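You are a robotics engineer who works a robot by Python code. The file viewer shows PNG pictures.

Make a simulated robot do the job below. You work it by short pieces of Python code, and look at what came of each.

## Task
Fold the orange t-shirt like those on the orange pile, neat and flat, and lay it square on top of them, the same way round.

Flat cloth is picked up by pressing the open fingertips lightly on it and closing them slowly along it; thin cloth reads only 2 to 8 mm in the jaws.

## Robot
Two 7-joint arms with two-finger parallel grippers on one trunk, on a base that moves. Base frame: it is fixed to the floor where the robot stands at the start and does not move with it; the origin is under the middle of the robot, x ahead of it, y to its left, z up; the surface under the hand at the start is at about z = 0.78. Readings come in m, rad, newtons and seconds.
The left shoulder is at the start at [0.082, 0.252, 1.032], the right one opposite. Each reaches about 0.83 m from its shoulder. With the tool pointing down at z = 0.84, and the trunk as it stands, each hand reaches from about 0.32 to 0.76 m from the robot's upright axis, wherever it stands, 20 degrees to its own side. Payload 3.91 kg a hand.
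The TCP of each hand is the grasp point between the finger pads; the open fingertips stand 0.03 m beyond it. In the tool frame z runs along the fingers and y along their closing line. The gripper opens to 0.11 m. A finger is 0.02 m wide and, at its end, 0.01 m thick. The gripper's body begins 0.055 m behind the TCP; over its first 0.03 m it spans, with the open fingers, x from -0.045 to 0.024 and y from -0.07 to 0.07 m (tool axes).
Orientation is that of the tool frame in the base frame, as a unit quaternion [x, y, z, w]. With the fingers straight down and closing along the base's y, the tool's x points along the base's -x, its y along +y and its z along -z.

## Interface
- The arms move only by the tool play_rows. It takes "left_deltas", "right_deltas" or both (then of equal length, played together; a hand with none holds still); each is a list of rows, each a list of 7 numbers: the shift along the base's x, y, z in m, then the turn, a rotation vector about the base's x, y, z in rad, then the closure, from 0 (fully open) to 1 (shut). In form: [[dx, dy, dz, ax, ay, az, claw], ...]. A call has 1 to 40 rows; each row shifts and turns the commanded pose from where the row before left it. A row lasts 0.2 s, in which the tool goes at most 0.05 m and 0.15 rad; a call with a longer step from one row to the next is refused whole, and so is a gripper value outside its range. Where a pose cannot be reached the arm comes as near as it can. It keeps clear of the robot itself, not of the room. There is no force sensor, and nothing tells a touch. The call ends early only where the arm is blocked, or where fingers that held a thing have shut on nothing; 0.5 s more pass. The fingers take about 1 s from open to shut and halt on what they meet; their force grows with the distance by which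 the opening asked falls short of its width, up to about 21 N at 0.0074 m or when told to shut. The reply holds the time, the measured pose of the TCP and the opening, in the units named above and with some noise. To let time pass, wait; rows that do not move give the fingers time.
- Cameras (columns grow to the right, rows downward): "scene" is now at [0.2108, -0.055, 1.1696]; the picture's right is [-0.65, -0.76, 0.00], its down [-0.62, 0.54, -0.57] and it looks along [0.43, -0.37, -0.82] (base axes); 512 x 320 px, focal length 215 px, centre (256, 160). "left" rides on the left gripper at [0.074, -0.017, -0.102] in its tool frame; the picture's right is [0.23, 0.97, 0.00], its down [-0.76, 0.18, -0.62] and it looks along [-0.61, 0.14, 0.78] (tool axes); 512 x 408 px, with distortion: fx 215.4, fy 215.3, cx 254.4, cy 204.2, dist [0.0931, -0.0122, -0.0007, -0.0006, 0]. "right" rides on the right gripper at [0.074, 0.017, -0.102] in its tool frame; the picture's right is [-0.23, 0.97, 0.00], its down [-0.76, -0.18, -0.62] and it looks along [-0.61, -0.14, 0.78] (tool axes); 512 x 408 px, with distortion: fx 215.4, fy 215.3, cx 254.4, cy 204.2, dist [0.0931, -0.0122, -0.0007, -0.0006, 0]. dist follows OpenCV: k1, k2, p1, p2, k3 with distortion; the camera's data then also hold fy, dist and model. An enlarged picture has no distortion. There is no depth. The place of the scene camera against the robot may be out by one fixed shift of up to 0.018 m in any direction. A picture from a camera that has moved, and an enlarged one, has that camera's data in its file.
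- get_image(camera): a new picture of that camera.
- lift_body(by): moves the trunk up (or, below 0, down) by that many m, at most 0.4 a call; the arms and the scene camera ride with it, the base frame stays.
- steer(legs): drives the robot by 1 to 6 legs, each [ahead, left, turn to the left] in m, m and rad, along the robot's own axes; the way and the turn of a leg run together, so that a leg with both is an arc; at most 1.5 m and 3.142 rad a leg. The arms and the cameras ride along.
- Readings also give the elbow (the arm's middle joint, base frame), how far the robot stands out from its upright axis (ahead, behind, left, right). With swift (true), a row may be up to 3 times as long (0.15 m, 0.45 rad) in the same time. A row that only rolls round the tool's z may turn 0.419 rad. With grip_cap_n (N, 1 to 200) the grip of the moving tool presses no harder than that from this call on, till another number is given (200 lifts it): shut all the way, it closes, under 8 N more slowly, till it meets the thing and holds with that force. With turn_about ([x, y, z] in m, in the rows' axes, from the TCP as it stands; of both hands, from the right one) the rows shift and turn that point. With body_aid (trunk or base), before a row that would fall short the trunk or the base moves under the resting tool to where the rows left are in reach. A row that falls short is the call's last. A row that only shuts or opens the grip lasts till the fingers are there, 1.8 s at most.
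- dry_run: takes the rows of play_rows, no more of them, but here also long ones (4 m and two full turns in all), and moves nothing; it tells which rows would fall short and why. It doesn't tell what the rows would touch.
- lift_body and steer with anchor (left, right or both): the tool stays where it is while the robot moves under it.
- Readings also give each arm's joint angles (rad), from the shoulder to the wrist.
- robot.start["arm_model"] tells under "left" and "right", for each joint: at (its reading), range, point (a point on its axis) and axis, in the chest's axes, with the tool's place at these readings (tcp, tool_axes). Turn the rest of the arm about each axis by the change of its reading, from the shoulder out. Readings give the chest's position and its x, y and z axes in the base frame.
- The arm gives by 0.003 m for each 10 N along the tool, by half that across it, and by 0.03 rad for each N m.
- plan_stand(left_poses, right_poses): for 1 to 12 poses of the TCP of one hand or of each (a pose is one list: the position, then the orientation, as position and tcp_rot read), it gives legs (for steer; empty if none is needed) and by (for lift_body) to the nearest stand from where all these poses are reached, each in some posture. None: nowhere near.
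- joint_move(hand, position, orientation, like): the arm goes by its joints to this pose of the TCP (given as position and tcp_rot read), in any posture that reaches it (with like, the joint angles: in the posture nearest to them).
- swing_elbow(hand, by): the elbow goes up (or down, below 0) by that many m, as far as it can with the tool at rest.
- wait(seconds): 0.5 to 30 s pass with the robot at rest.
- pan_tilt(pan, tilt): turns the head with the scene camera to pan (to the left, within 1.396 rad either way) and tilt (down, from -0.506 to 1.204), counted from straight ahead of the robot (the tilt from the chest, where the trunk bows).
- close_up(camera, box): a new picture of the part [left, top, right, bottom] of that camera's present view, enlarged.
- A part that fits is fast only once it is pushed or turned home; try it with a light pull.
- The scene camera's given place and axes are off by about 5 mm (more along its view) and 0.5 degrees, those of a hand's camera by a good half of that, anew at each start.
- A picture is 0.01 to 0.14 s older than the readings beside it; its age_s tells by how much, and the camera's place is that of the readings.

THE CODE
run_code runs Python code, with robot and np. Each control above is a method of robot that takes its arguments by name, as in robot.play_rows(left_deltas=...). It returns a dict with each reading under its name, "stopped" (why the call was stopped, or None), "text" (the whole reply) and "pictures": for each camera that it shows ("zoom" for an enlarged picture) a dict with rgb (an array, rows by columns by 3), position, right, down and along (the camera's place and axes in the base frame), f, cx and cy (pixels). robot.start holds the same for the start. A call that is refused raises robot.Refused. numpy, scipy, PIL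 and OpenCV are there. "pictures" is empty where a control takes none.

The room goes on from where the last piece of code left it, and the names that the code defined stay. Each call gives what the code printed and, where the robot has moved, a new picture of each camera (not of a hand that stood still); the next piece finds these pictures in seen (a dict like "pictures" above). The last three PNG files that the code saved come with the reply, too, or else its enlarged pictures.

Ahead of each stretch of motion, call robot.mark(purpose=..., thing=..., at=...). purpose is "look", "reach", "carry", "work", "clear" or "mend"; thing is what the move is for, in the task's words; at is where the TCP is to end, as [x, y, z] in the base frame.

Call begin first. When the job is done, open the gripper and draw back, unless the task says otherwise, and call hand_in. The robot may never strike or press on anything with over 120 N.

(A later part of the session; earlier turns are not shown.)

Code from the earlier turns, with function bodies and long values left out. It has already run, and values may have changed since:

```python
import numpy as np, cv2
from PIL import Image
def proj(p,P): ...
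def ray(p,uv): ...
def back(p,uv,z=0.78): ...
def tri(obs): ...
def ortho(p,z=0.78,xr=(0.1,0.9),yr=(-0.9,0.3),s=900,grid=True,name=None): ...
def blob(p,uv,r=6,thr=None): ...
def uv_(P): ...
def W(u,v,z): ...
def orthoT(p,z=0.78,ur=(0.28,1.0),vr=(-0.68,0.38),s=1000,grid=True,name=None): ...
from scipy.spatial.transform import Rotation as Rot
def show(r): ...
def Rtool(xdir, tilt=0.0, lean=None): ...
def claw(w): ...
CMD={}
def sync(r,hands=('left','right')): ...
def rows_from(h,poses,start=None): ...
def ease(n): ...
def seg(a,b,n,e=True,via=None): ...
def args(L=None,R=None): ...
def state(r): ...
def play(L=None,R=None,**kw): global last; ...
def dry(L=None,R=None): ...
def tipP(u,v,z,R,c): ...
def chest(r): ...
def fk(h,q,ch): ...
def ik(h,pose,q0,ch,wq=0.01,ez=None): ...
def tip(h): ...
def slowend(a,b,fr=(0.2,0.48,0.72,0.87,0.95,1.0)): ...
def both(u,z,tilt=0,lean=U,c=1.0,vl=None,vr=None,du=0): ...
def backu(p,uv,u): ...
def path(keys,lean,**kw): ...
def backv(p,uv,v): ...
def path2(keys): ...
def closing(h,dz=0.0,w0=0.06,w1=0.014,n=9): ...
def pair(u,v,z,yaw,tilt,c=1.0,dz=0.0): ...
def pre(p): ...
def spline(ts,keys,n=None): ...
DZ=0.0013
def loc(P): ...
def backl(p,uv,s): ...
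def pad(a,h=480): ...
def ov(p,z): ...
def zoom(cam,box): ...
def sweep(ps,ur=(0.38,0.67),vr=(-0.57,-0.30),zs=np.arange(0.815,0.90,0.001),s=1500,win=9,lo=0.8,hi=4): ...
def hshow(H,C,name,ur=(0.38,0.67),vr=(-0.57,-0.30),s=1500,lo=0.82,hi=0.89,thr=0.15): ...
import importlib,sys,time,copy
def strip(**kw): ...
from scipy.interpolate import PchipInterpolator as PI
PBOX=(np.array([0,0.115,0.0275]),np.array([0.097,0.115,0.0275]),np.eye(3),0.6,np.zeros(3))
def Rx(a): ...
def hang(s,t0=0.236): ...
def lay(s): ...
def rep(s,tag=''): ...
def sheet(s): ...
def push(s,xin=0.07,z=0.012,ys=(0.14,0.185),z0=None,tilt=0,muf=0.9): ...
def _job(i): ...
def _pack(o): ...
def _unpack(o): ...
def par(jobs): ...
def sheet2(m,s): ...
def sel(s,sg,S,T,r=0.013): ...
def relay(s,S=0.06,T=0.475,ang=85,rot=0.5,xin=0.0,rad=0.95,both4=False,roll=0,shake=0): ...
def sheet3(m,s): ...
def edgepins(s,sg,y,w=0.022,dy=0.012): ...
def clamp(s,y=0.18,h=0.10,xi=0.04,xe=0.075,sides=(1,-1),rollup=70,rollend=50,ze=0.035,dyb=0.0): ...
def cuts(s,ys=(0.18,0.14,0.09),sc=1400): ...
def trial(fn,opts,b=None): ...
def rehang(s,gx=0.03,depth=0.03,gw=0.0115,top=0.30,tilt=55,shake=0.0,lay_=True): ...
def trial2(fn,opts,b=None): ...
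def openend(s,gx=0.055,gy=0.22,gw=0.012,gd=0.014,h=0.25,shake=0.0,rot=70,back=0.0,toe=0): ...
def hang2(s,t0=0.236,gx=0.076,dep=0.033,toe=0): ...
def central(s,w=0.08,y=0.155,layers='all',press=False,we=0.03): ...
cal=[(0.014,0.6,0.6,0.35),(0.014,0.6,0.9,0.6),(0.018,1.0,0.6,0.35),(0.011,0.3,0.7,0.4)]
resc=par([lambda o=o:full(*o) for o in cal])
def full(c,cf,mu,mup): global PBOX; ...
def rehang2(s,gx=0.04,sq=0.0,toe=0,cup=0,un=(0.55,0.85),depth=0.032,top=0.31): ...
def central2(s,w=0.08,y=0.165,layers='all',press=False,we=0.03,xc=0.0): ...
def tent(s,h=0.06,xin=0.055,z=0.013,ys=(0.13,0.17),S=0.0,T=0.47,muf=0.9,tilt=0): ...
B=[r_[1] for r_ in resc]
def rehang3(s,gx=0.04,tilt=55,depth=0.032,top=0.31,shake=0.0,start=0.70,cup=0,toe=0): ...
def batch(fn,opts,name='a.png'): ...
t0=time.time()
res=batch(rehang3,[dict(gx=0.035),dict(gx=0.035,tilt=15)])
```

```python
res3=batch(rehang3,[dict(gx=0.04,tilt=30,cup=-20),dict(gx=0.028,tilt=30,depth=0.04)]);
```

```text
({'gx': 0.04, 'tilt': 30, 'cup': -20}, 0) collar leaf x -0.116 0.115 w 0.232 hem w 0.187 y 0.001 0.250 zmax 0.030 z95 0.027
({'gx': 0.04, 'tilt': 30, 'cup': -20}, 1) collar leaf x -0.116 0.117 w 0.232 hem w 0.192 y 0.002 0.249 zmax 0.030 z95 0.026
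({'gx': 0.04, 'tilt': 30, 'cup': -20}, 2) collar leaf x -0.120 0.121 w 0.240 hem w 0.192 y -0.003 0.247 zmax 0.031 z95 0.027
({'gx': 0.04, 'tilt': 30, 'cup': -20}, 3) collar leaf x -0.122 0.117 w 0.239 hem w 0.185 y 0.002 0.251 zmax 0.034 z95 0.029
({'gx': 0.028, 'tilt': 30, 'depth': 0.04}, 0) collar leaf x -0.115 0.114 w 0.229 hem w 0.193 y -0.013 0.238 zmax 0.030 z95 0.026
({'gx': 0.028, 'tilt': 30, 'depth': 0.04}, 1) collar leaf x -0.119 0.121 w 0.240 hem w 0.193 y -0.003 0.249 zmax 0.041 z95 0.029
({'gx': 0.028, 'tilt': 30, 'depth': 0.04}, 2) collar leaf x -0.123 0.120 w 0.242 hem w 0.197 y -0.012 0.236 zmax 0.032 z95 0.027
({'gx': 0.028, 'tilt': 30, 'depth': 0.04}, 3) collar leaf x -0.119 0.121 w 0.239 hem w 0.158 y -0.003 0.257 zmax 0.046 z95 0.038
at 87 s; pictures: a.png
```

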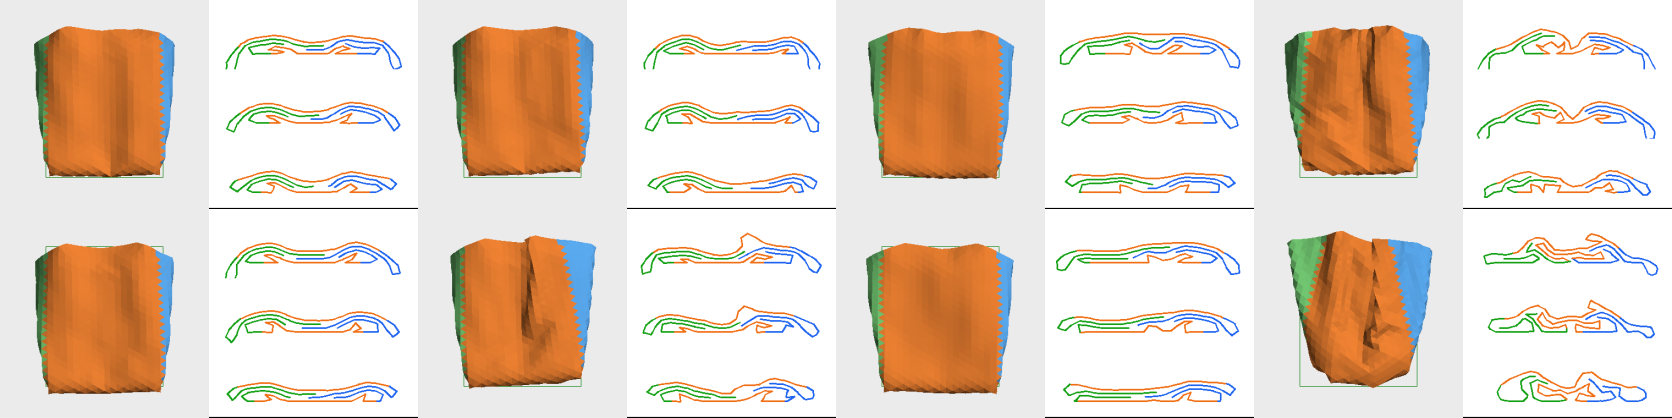

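```python
def facedown(c,cf,mu,mup):
    s=strip(c=c,cf=cf,mu=mu);s.x[:,2]=0.0185-s.x[:,2];s.x[:,0]*=-1;s.ft[:]=0;s.fg[:]=0;s.air=12;s.run(0.4);s.air=4;s.mup=mup;return s
def turn(s,t_grip,t_fold,zend=0.022,gx=0.078,dt_=0.013):
    pin=np.nonzero((np.abs(np.abs(s.x[:,0])-gx)<0.0115)&(np.abs(s.x[:,1]-t_grip)<dt_))[0];o=np.array([0,t_grip,s.x[pin,2].mean()]);l=s.x[pin]-o
    r=t_grip-t_fold;sg=np.sign(r)
    def pos(a):
        a=a*a*(3-2*a)*0.5+a*0.5;th=np.pi*a;return l@Rx(sg*180*a).T+[0,t_fold+r*np.cos(th)+sg*0.008*a,o[2]+abs(r)*0.8*np.sin(th)+(zend-o[2])*a]
    s.run(2.2,pin,pos);s.run(0.4);return s
def standard(c,cf,mu,mup,gx=0.08):
    s=turn(facedown(c,cf,mu,mup),0.012,0.236);m0=copy.deepcopy(s)
    gy=0.452;pin=np.nonzero((np.abs(np.abs(s.x[:,0])-gx)<0.012)&(np.abs(s.x[:,1]-gy)<0.016))[0];o=np.array([0,gy,s.x[pin,2].mean()]);l=(s.x[pin]-o)
    f=PI([0,0.4,1],[[gy,o[2],0],[gy-0.03,0.15,50],[gy-0.1,0.31,90]]);s.run(1.6,pin,lambda a:l@Rx(f(a)[2]).T+[0,f(a)[0],f(a)[1]])
    R=np.diag([-1,-1,1.]);sh=np.array([0,-0.035+gy-0.1,0]);s.x=s.x@R+sh;s.v=s.v@R;s.ft=s.ft@R;l=l@Rx(90).T@R@Rx(-90).T
    s.boxes=[(PBOX[0],PBOX[1],PBOX[2],mup,PBOX[4])]
    g=PI([0,0.15,0.3,0.65,1],[[-0.035,0.31,90],[-0.035,0.255,90],[0.01,0.24,85],[0.115,0.165,55],[0.218,0.07,10]])
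    s.run(3.0,pin,lambda a:l@Rx(g(a)[2]).T+[0,g(a)[0],g(a)[1]]);s.run(0.5);return m0,s
rs=par([lambda o=o:standard(*o) for o in cal])
for o,r_ in zip(cal,rs): rep(r_[0],'packet');rep(r_[1],str(o))
T=[np.hstack([r_[-1].draw(c=(0,0.12,0.07)),cuts(r_[-1])]) for r_ in rs]
Image.fromarray(np.vstack([np.hstack(T[:2]),np.hstack(T[2:])])).save('a.png')
```

```text
code66:5: RuntimeWarning: Mean of empty slice.
  pin=np.nonzero((np.abs(np.abs(s.x[:,0])-gx)<0.0115)&(np.abs(s.x[:,1]-t_grip)<dt_))[0];o=np.array([0,t_grip,s.x[pin,2].mean()]);l=s.x[pin]-o
numpy/_core/_methods.py:144: RuntimeWarning: invalid value encountered in scalar divide
  ret = ret.dtype.type(ret / rcount)
code66:5: RuntimeWarning: Mean of empty slice.
  pin=np.nonzero((np.abs(np.abs(s.x[:,0])-gx)<0.0115)&(np.abs(s.x[:,1]-t_grip)<dt_))[0];o=np.array([0,t_grip,s.x[pin,2].mean()]);l=s.x[pin]-o
numpy/_core/_methods.py:144: RuntimeWarning: invalid value encountered in scalar divide
  ret = ret.dtype.type(ret / rcount)
code66:12: RuntimeWarning: Mean of empty slice.
  gy=0.452;pin=np.nonzero((np.abs(np.abs(s.x[:,0])-gx)<0.012)&(np.abs(s.x[:,1]-gy)<0.016))[0];o=np.array([0,gy,s.x[pin,2].mean()]);l=(s.x[pin]-o)
code66:12: RuntimeWarning: Mean of empty slice.
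  gy=0.452;pin=np.nonzero((np.abs(np.abs(s.x[:,0])-gx)<0.012)&(np.abs(s.x[:,1]-gy)<0.016))[0];o=np.array([0,gy,s.x[pin,2].mean()]);l=(s.x[pin]-o)
code66:5: RuntimeWarning: Mean of empty slice.
  pin=np.nonzero((np.abs(np.abs(s.x[:,0])-gx)<0.0115)&(np.abs(s.x[:,1]-t_grip)<dt_))[0];o=np.array([0,t_grip,s.x[pin,2].mean()]);l=s.x[pin]-o
numpy/_core/_methods.py:144: RuntimeWarning: invalid value encountered in scalar divide
  ret = ret.dtype.type(ret / rcount)
code66:5: RuntimeWarning: Mean of empty slice.
  pin=np.nonzero((np.abs(np.abs(s.x[:,0])-gx)<0.0115)&(np.abs(s.x[:,1]-t_grip)<dt_))[0];o=np.array([0,t_grip,s.x[pin,2].mean()]);l=s.x[pin]-o
numpy/_core/_methods.py:144: RuntimeWarning: invalid value encountered in scalar divide
  ret = ret.dtype.type(ret / rcount)
code66:12: RuntimeWarning: Mean of empty slice.
  gy=0.452;pin=np.nonzero((np.abs(np.abs(s.x[:,0])-gx)<0.012)&(np.abs(s.x[:,1]-gy)<0.016))[0];o=np.array([0,gy,s.x[pin,2].mean()]);l=(s.x[pin]-o)
code66:12: RuntimeWarning: Mean of empty slice.
  gy=0.452;pin=np.nonzero((np.abs(np.abs(s.x[:,0])-gx)<0.012)&(np.abs(s.x[:,1]-gy)<0.016))[0];o=np.array([0,gy,s.x[pin,2].mean()]);l=(s.x[pin]-o)
Traceback (most recent call last):
  File "code52", line 14, in par
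    try: b=pickle.dumps(_pack(jobs[i]()))
                              ~~~~~~~^^
  File "code66", line 18, in <lambda>
    rs=par([lambda o=o:standard(*o) for o in cal])
                       ~~~~~~~~^^^^
  File "code66", line 13, in standard
    f=PI([0,0.4,1],[[gy,o[2],0],[gy-0.03,0.15,50],[gy-0.1,0.31,90]]);s.run(1.6,pin,lambda a:l@Rx(f(a)[2]).T+[0,f(a)[0],f(a)[1]])
ValueError: `y` must contain only finite values.

Traceback (most recent call last):
  File "code52", line 14, in par
    try: b=pickle.dumps(_pack(jobs[i]()))
                              ~~~~~~~^^
  File "code66", line 18, in <lambda>
    rs=par([lambda o=o:standard(*o) for o in cal])
                       ~~~~~~~~^^^^
  File "code66", line 13, in standard
    f=PI([0,0.4,1],[[gy,o[2],0],[gy-0.03,0.15,50],[gy-0.1,0.31,90]]);s.run(1.6,pin,lambda a:l@Rx(f(a)[2]).T+[0,f(a)[0],f(a)[1]])
ValueError: `y` must contain only finite values.

Traceback (most recent call last):
  File "code52", line 14, in par
    try: b=pickle.dumps(_pack(jobs[i]()))
                              ~~~~~~~^^
  File "code66", line 18, in <lambda>
    rs=par([lambda o=o:standard(*o) for o in cal])
                       ~~~~~~~~^^^^
  File "code66", line 13, in standard
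    f=PI([0,0.4,1],[[gy,o[2],0],[gy-0.03,0.15,50],[gy-0.1,0.31,90]]);s.run(1.6,pin,lambda a:l@Rx(f(a)[2]).T+[0,f(a)[0],f(a)[1]])
ValueError: `y` must contain only finite values.

Traceback (most recent call last):
  File "code52", line 14, in par
    try: b=pickle.dumps(_pack(jobs[i]()))
                              ~~~~~~~^^
  File "code66", line 18, in <lambda>
    rs=par([lambda o=o:standard(*o) for o in cal])
                       ~~~~~~~~^^^^
  File "code66", line 13, in standard
    f=PI([0,0.4,1],[[gy,o[2],0],[gy-0.03,0.15,50],[gy-0.1,0.31,90]]);s.run(1.6,pin,lambda a:l@Rx(f(a)[2]).T+[0,f(a)[0],f(a)[1]])
ValueError: `y` must contain only finite values.

Traceback (most recent call last):
  File "code66", line 19, in <module>
    for o,r_ in zip(cal,rs): rep(r_[0],'packet');rep(r_[1],str(o))
                             ~~~^^^^^^^^^^^^^^^^
  File "code49", line 19, in rep
    top=s.X[:,1]>0.25;x=s.x
        ^^^
AttributeError: 'str' object has no attribute 'X'
at 87 s; pictures: none, as the robot has not moved
```

```python
def facedown(c,cf,mu,mup):
    s=strip(c=c,cf=cf,mu=mu);s.x[:,2]=s.x[:,2].max()+0.003-s.x[:,2];s.x[:,0]*=-1;s.ft[:]=0;s.fg[:]=0;s.it=0;s.air=15;s.run(0.5);s.air=4;s.mup=mup;return s
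def standard(c,cf,mu,mup,gx=0.08):
    s=turn(facedown(c,cf,mu,mup),0.012,0.236);m0=copy.deepcopy(s)
    gy=0.452;pin=np.nonzero((np.abs(np.abs(s.x[:,0])-gx)<0.012)&(np.abs(s.x[:,1]-gy)<0.016))[0];o=np.array([0,gy,s.x[pin,2].mean()]);l=(s.x[pin]-o)
    f=PI([0,0.4,1],[[gy,o[2],0],[gy-0.03,0.15,50],[gy-0.1,0.31,90]]);s.run(1.6,pin,lambda a:l@Rx(f(a)[2]).T+[0,f(a)[0],f(a)[1]])
    R=np.diag([-1,-1,1.]);sh=np.array([0,-0.035+gy-0.1,0]);s.x=s.x@R+sh;s.v=s.v@R;s.ft=s.ft@R;l=l@Rx(90).T@R@Rx(-90).T;s.it=0
    s.boxes=[(PBOX[0],PBOX[1],PBOX[2],mup,PBOX[4])]
    g=PI([0,0.15,0.3,0.65,1],[[-0.035,0.31,90],[-0.035,0.255,90],[0.01,0.24,85],[0.115,0.165,55],[0.218,0.07,10]])
    s.run(3.0,pin,lambda a:l@Rx(g(a)[2]).T+[0,g(a)[0],g(a)[1]]);s.run(0.5);return m0,s
rs=par([lambda o=o:standard(*o) for o in cal])
for o,r_ in zip(cal,rs): rep(r_[0],'packet');rep(r_[1],str(o))
T=[np.hstack([r_[-1].draw(c=(0,0.12,0.07)),cuts(r_[-1])]) for r_ in rs]
Image.fromarray(np.vstack([np.hstack(T[:2]),np.hstack(T[2:])])).save('a.png')
```

```text
packet collar leaf x -0.095 0.095 w 0.191 hem w 0.226 y 0.237 0.482 zmax -0.022 z95 -0.029
(0.014, 0.6, 0.6, 0.35) collar leaf x -0.103 0.103 w 0.207 hem w 0.224 y 0.005 0.245 zmax 0.032 z95 0.024
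packet collar leaf x -0.095 0.095 w 0.191 hem w 0.217 y 0.237 0.482 zmax -0.009 z95 -0.027
(0.014, 0.6, 0.9, 0.6) collar leaf x -0.104 0.102 w 0.206 hem w 0.218 y 0.001 0.246 zmax 0.034 z95 0.025
packet collar leaf x -0.095 0.095 w 0.190 hem w 0.210 y 0.238 0.483 zmax 0.000 z95 -0.021
(0.018, 1.0, 0.6, 0.35) collar leaf x -0.103 0.103 w 0.205 hem w 0.228 y 0.005 0.247 zmax 0.040 z95 0.030
packet collar leaf x -0.095 0.095 w 0.191 hem w 0.205 y 0.238 0.481 zmax -0.017 z95 -0.026
(0.011, 0.3, 0.7, 0.4) collar leaf x -0.104 0.102 w 0.206 hem w 0.213 y 0.003 0.245 zmax 0.039 z95 0.027
at 87 s; pictures: a.png
```

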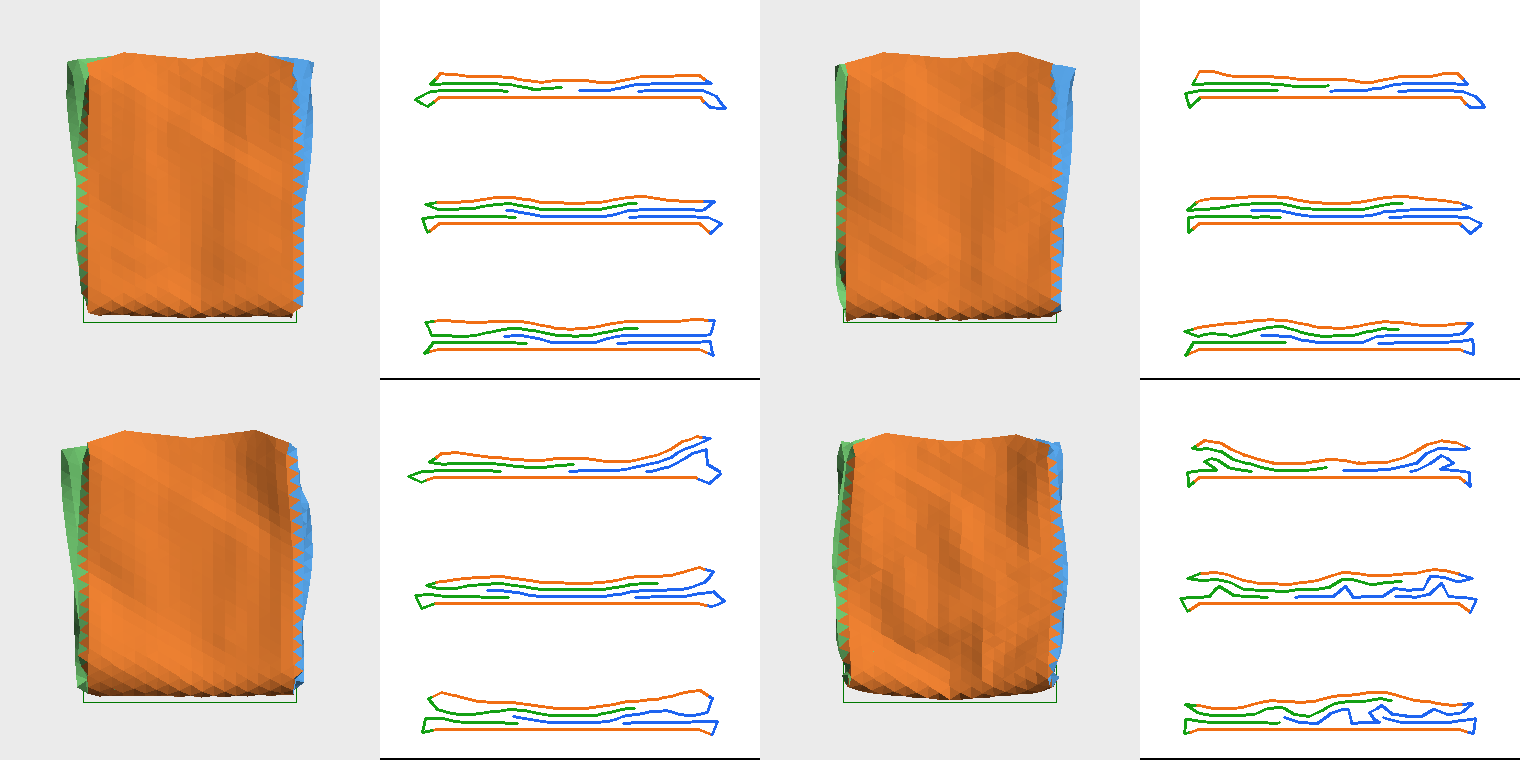

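```python
def unroll(s,S=0.06,T=0.477,h=0.09,four=False,gx=0.052):
    if four: pin=np.nonzero((s.X[:,1]>0.25)&(np.abs(np.abs(s.x[:,0])-0.085)<0.012)&(np.abs(s.x[:,1]-0.205)<0.014))[0]
    else: pin=np.concatenate([sel(s,sg,S,T) for sg in(1,-1)])
    x0=s.x[pin].copy();z0=x0[:,2].mean()
    f=PI([0,0.15,0.7,0.9,1],[[0,0],[0.03,h-z0],[0.45,h-z0],[0.58,0.02-z0],[0.62,0.01-z0]])
    s.run(3.6,pin,lambda a:x0+[0,f(a)[0],f(a)[1]]);s.boxes=[];s.run(0.4)
    s.x[:,1]-=s.x[:,1].min();s.it=0;m=copy.deepcopy(s)
    return m,m
ru=par([lambda k=k,o=o:unroll(copy.deepcopy(B[k]),**o) for o in (dict(),dict(four=True)) for k in range(4)])
for r_ in ru: rep(r_[0])
T=[np.hstack([r_[0].draw(az=0,el=-89.9,sc=700)[:,70:310],cuts(r_[0],ys=(0.44,0.37,0.05))[:, :0]]) for r_ in ru]
Image.fromarray(np.vstack([np.hstack(T[:4]),np.hstack(T[4:])])).save('a.png')
```

```text
collar leaf x -0.118 0.113 w 0.231 hem w 0.232 y 0.000 0.482 zmax -0.026 z95 -0.035
 collar leaf x -0.115 0.111 w 0.227 hem w 0.240 y 0.000 0.485 zmax -0.025 z95 -0.037
 collar leaf x -0.126 0.123 w 0.248 hem w 0.278 y 0.000 0.485 zmax -0.019 z95 -0.033
 collar leaf x -0.102 0.109 w 0.211 hem w 0.248 y 0.000 0.489 zmax -0.026 z95 -0.032
 collar leaf x -0.132 0.132 w 0.263 hem w 0.213 y 0.000 0.480 zmax -0.032 z95 -0.039
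 collar leaf x -0.132 0.138 w 0.271 hem w 0.222 y 0.000 0.480 zmax -0.030 z95 -0.039
 collar leaf x -0.131 0.130 w 0.261 hem w 0.213 y 0.000 0.481 zmax -0.033 z95 -0.036
 collar leaf x -0.128 0.124 w 0.252 hem w 0.219 y 0.000 0.456 zmax -0.024 z95 -0.036
at 87 s; pictures: a.png
```

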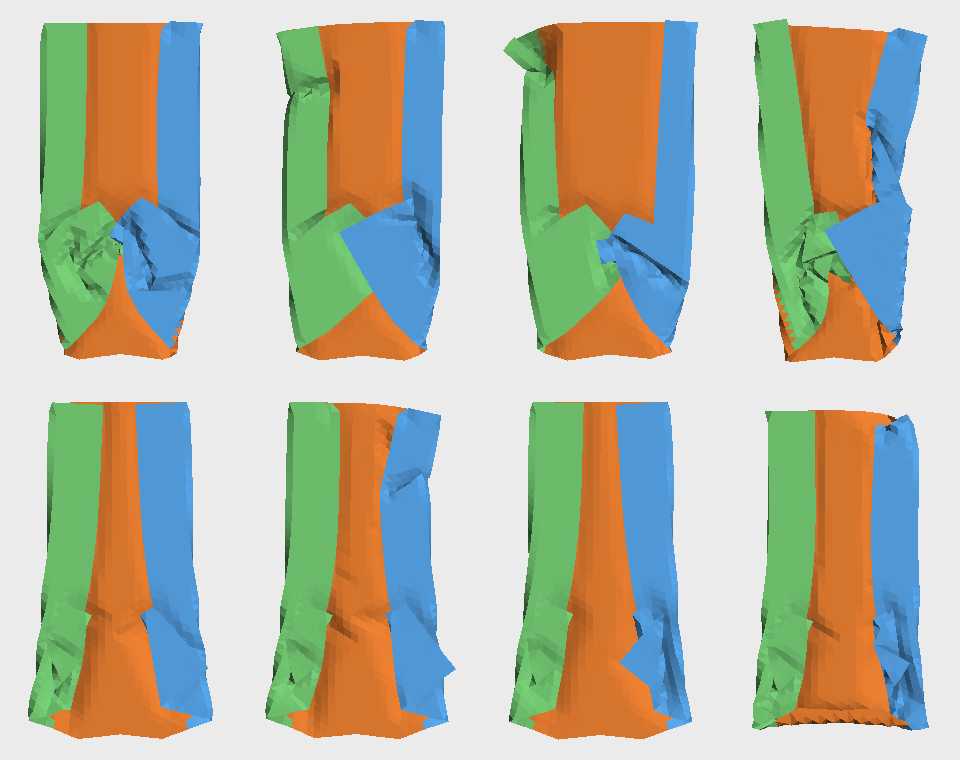

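```python
z1=zoom('right',[240,60,340,160]);z2=zoom('left',[170,65,270,145]);z3=zoom('scene',[255,95,350,175])
for nm,z in zip(('a.png','b.png','c.png'),(z1,z2,z3)):
    im=np.clip((z['rgb']/255.)**0.75*255,0,255).astype(np.uint8);Image.fromarray(im).resize((im.shape[1]*3//2,im.shape[0]*3//2),Image.BICUBIC).save(nm)
```

```text
at 87 s; pictures: a.png, b.png, c.png
```

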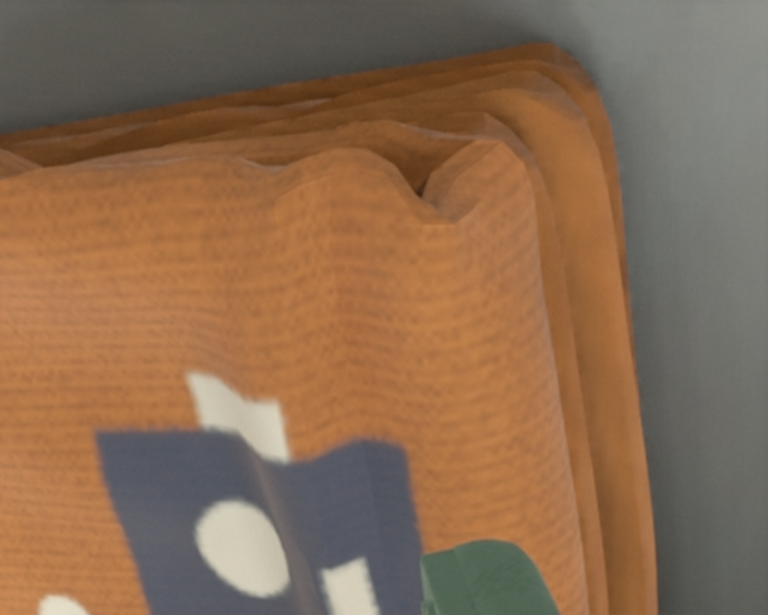

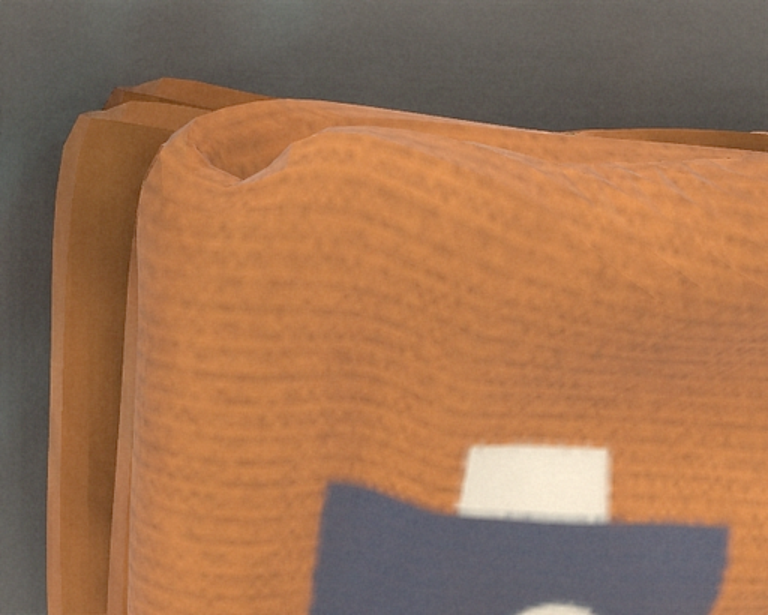

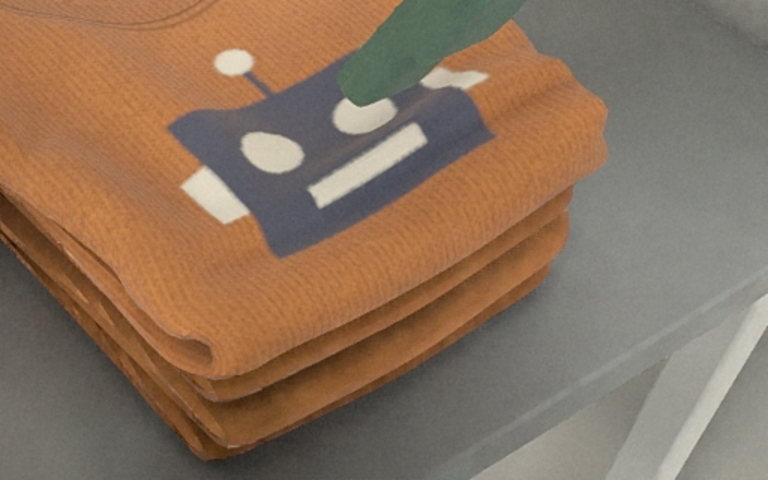

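```python
a,b=pair(0.375,-0.4335,1.07,90,20,0.0,DZ)
a=(a[0]+W(0,0.10,0),a[1],a[2]);b=(b[0]+W(0,0.03,0),b[1],b[2])
L=seg(CMD['left'],a,6);R=seg(CMD['right'],b,6)
r=dry(L,R)
if 'every row' in r['text']:
    robot.mark(purpose='clear',thing='orange t-shirt on the pile',at=a[0].tolist())
    r=play(L,R)
    zs=zoom('scene',[200,60,360,185]);zl=zoom('left',[150,80,330,250]);zr=zoom('right',[160,60,350,230])
```

```text
left hand would fall short: row 6 (row 6: the arm would meet the robot's body; short by 0.015 m and 0.017 rad; the last pose is in reach with the trunk moved by 0.05 m; with body_aid the robot looks for a place from which the rows are in reach)
at 87 s; pictures: scene
```

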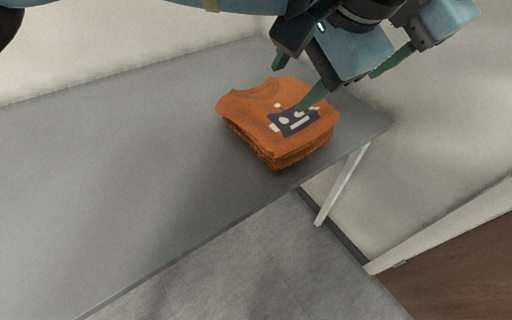

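```python
a,b=pair(0.385,-0.4335,1.07,90,20,0.0,DZ)
a=(a[0]+W(0.05,0.10,0),a[1],a[2])
L=seg(CMD['left'],a,6);R=seg(CMD['right'],b,6)
r=dry(L,R)
if 'every row' in r['text']:
    robot.mark(purpose='clear',thing='orange t-shirt on the pile',at=a[0].tolist())
    r=play(L,R)
    zs=zoom('scene',[200,60,360,185]);zr=zoom('right',[160,60,350,230])
```

```text
every row is in reach
left uvz [ 0.4242 -0.2582  1.1   ] tip [ 0.4346 -0.2583  1.0718] err [-0.5 -0.9  0.5] rot err 0.004 w 0.1096 elbow [0.469 0.019 1.2  ] q [2.658, 0.216, -1.426, 1.611, 1.744, -1.925, 0.372]
right uvz [ 0.374  -0.5109  1.098 ] tip [ 0.3844 -0.5109  1.0698] err [-0.7 -1.2  1.1] rot err 0.003 w 0.11 elbow [ 0.04  -0.592  1.148] q [2.566, 0.728, -1.426, 1.583, 1.772, -1.644, -1.211]
t 88.8 stopped None chest [0.0255, -0.0857, 1.0487] out [0.63, 0.32, 0.36, 0.52]
at 89 s; pictures: scene, right, left, 131_zoom.png, 132_zoom.png
```

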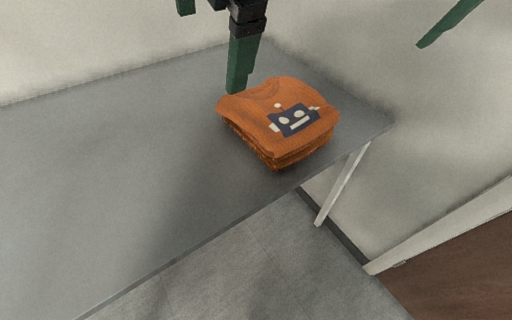

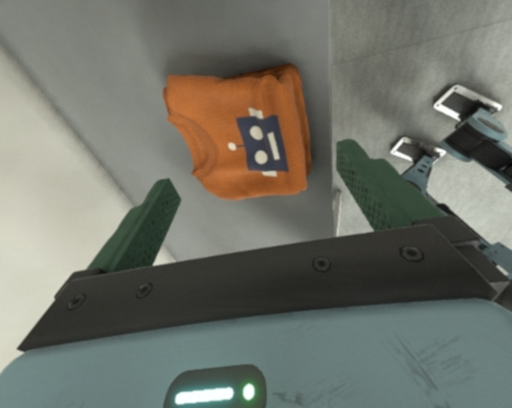

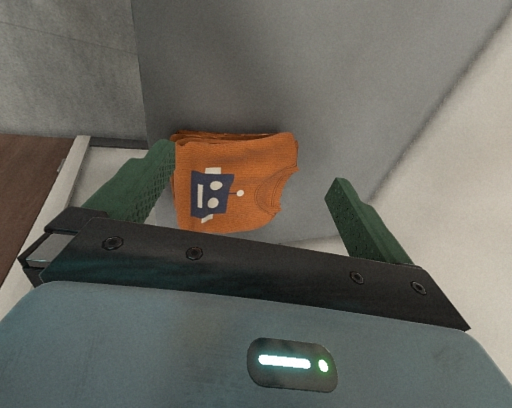

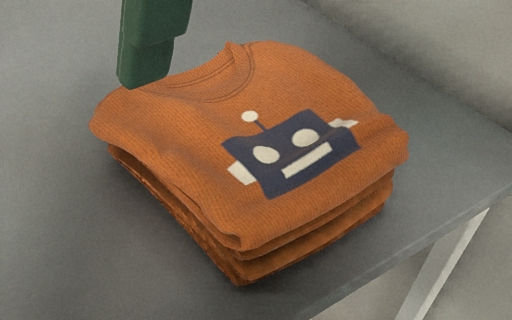

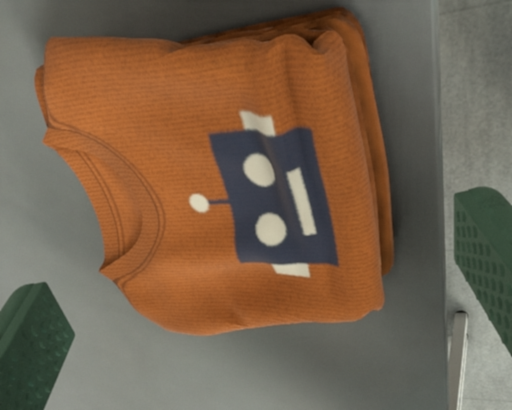

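Request:
hand_in()

```text
Handed in.
```

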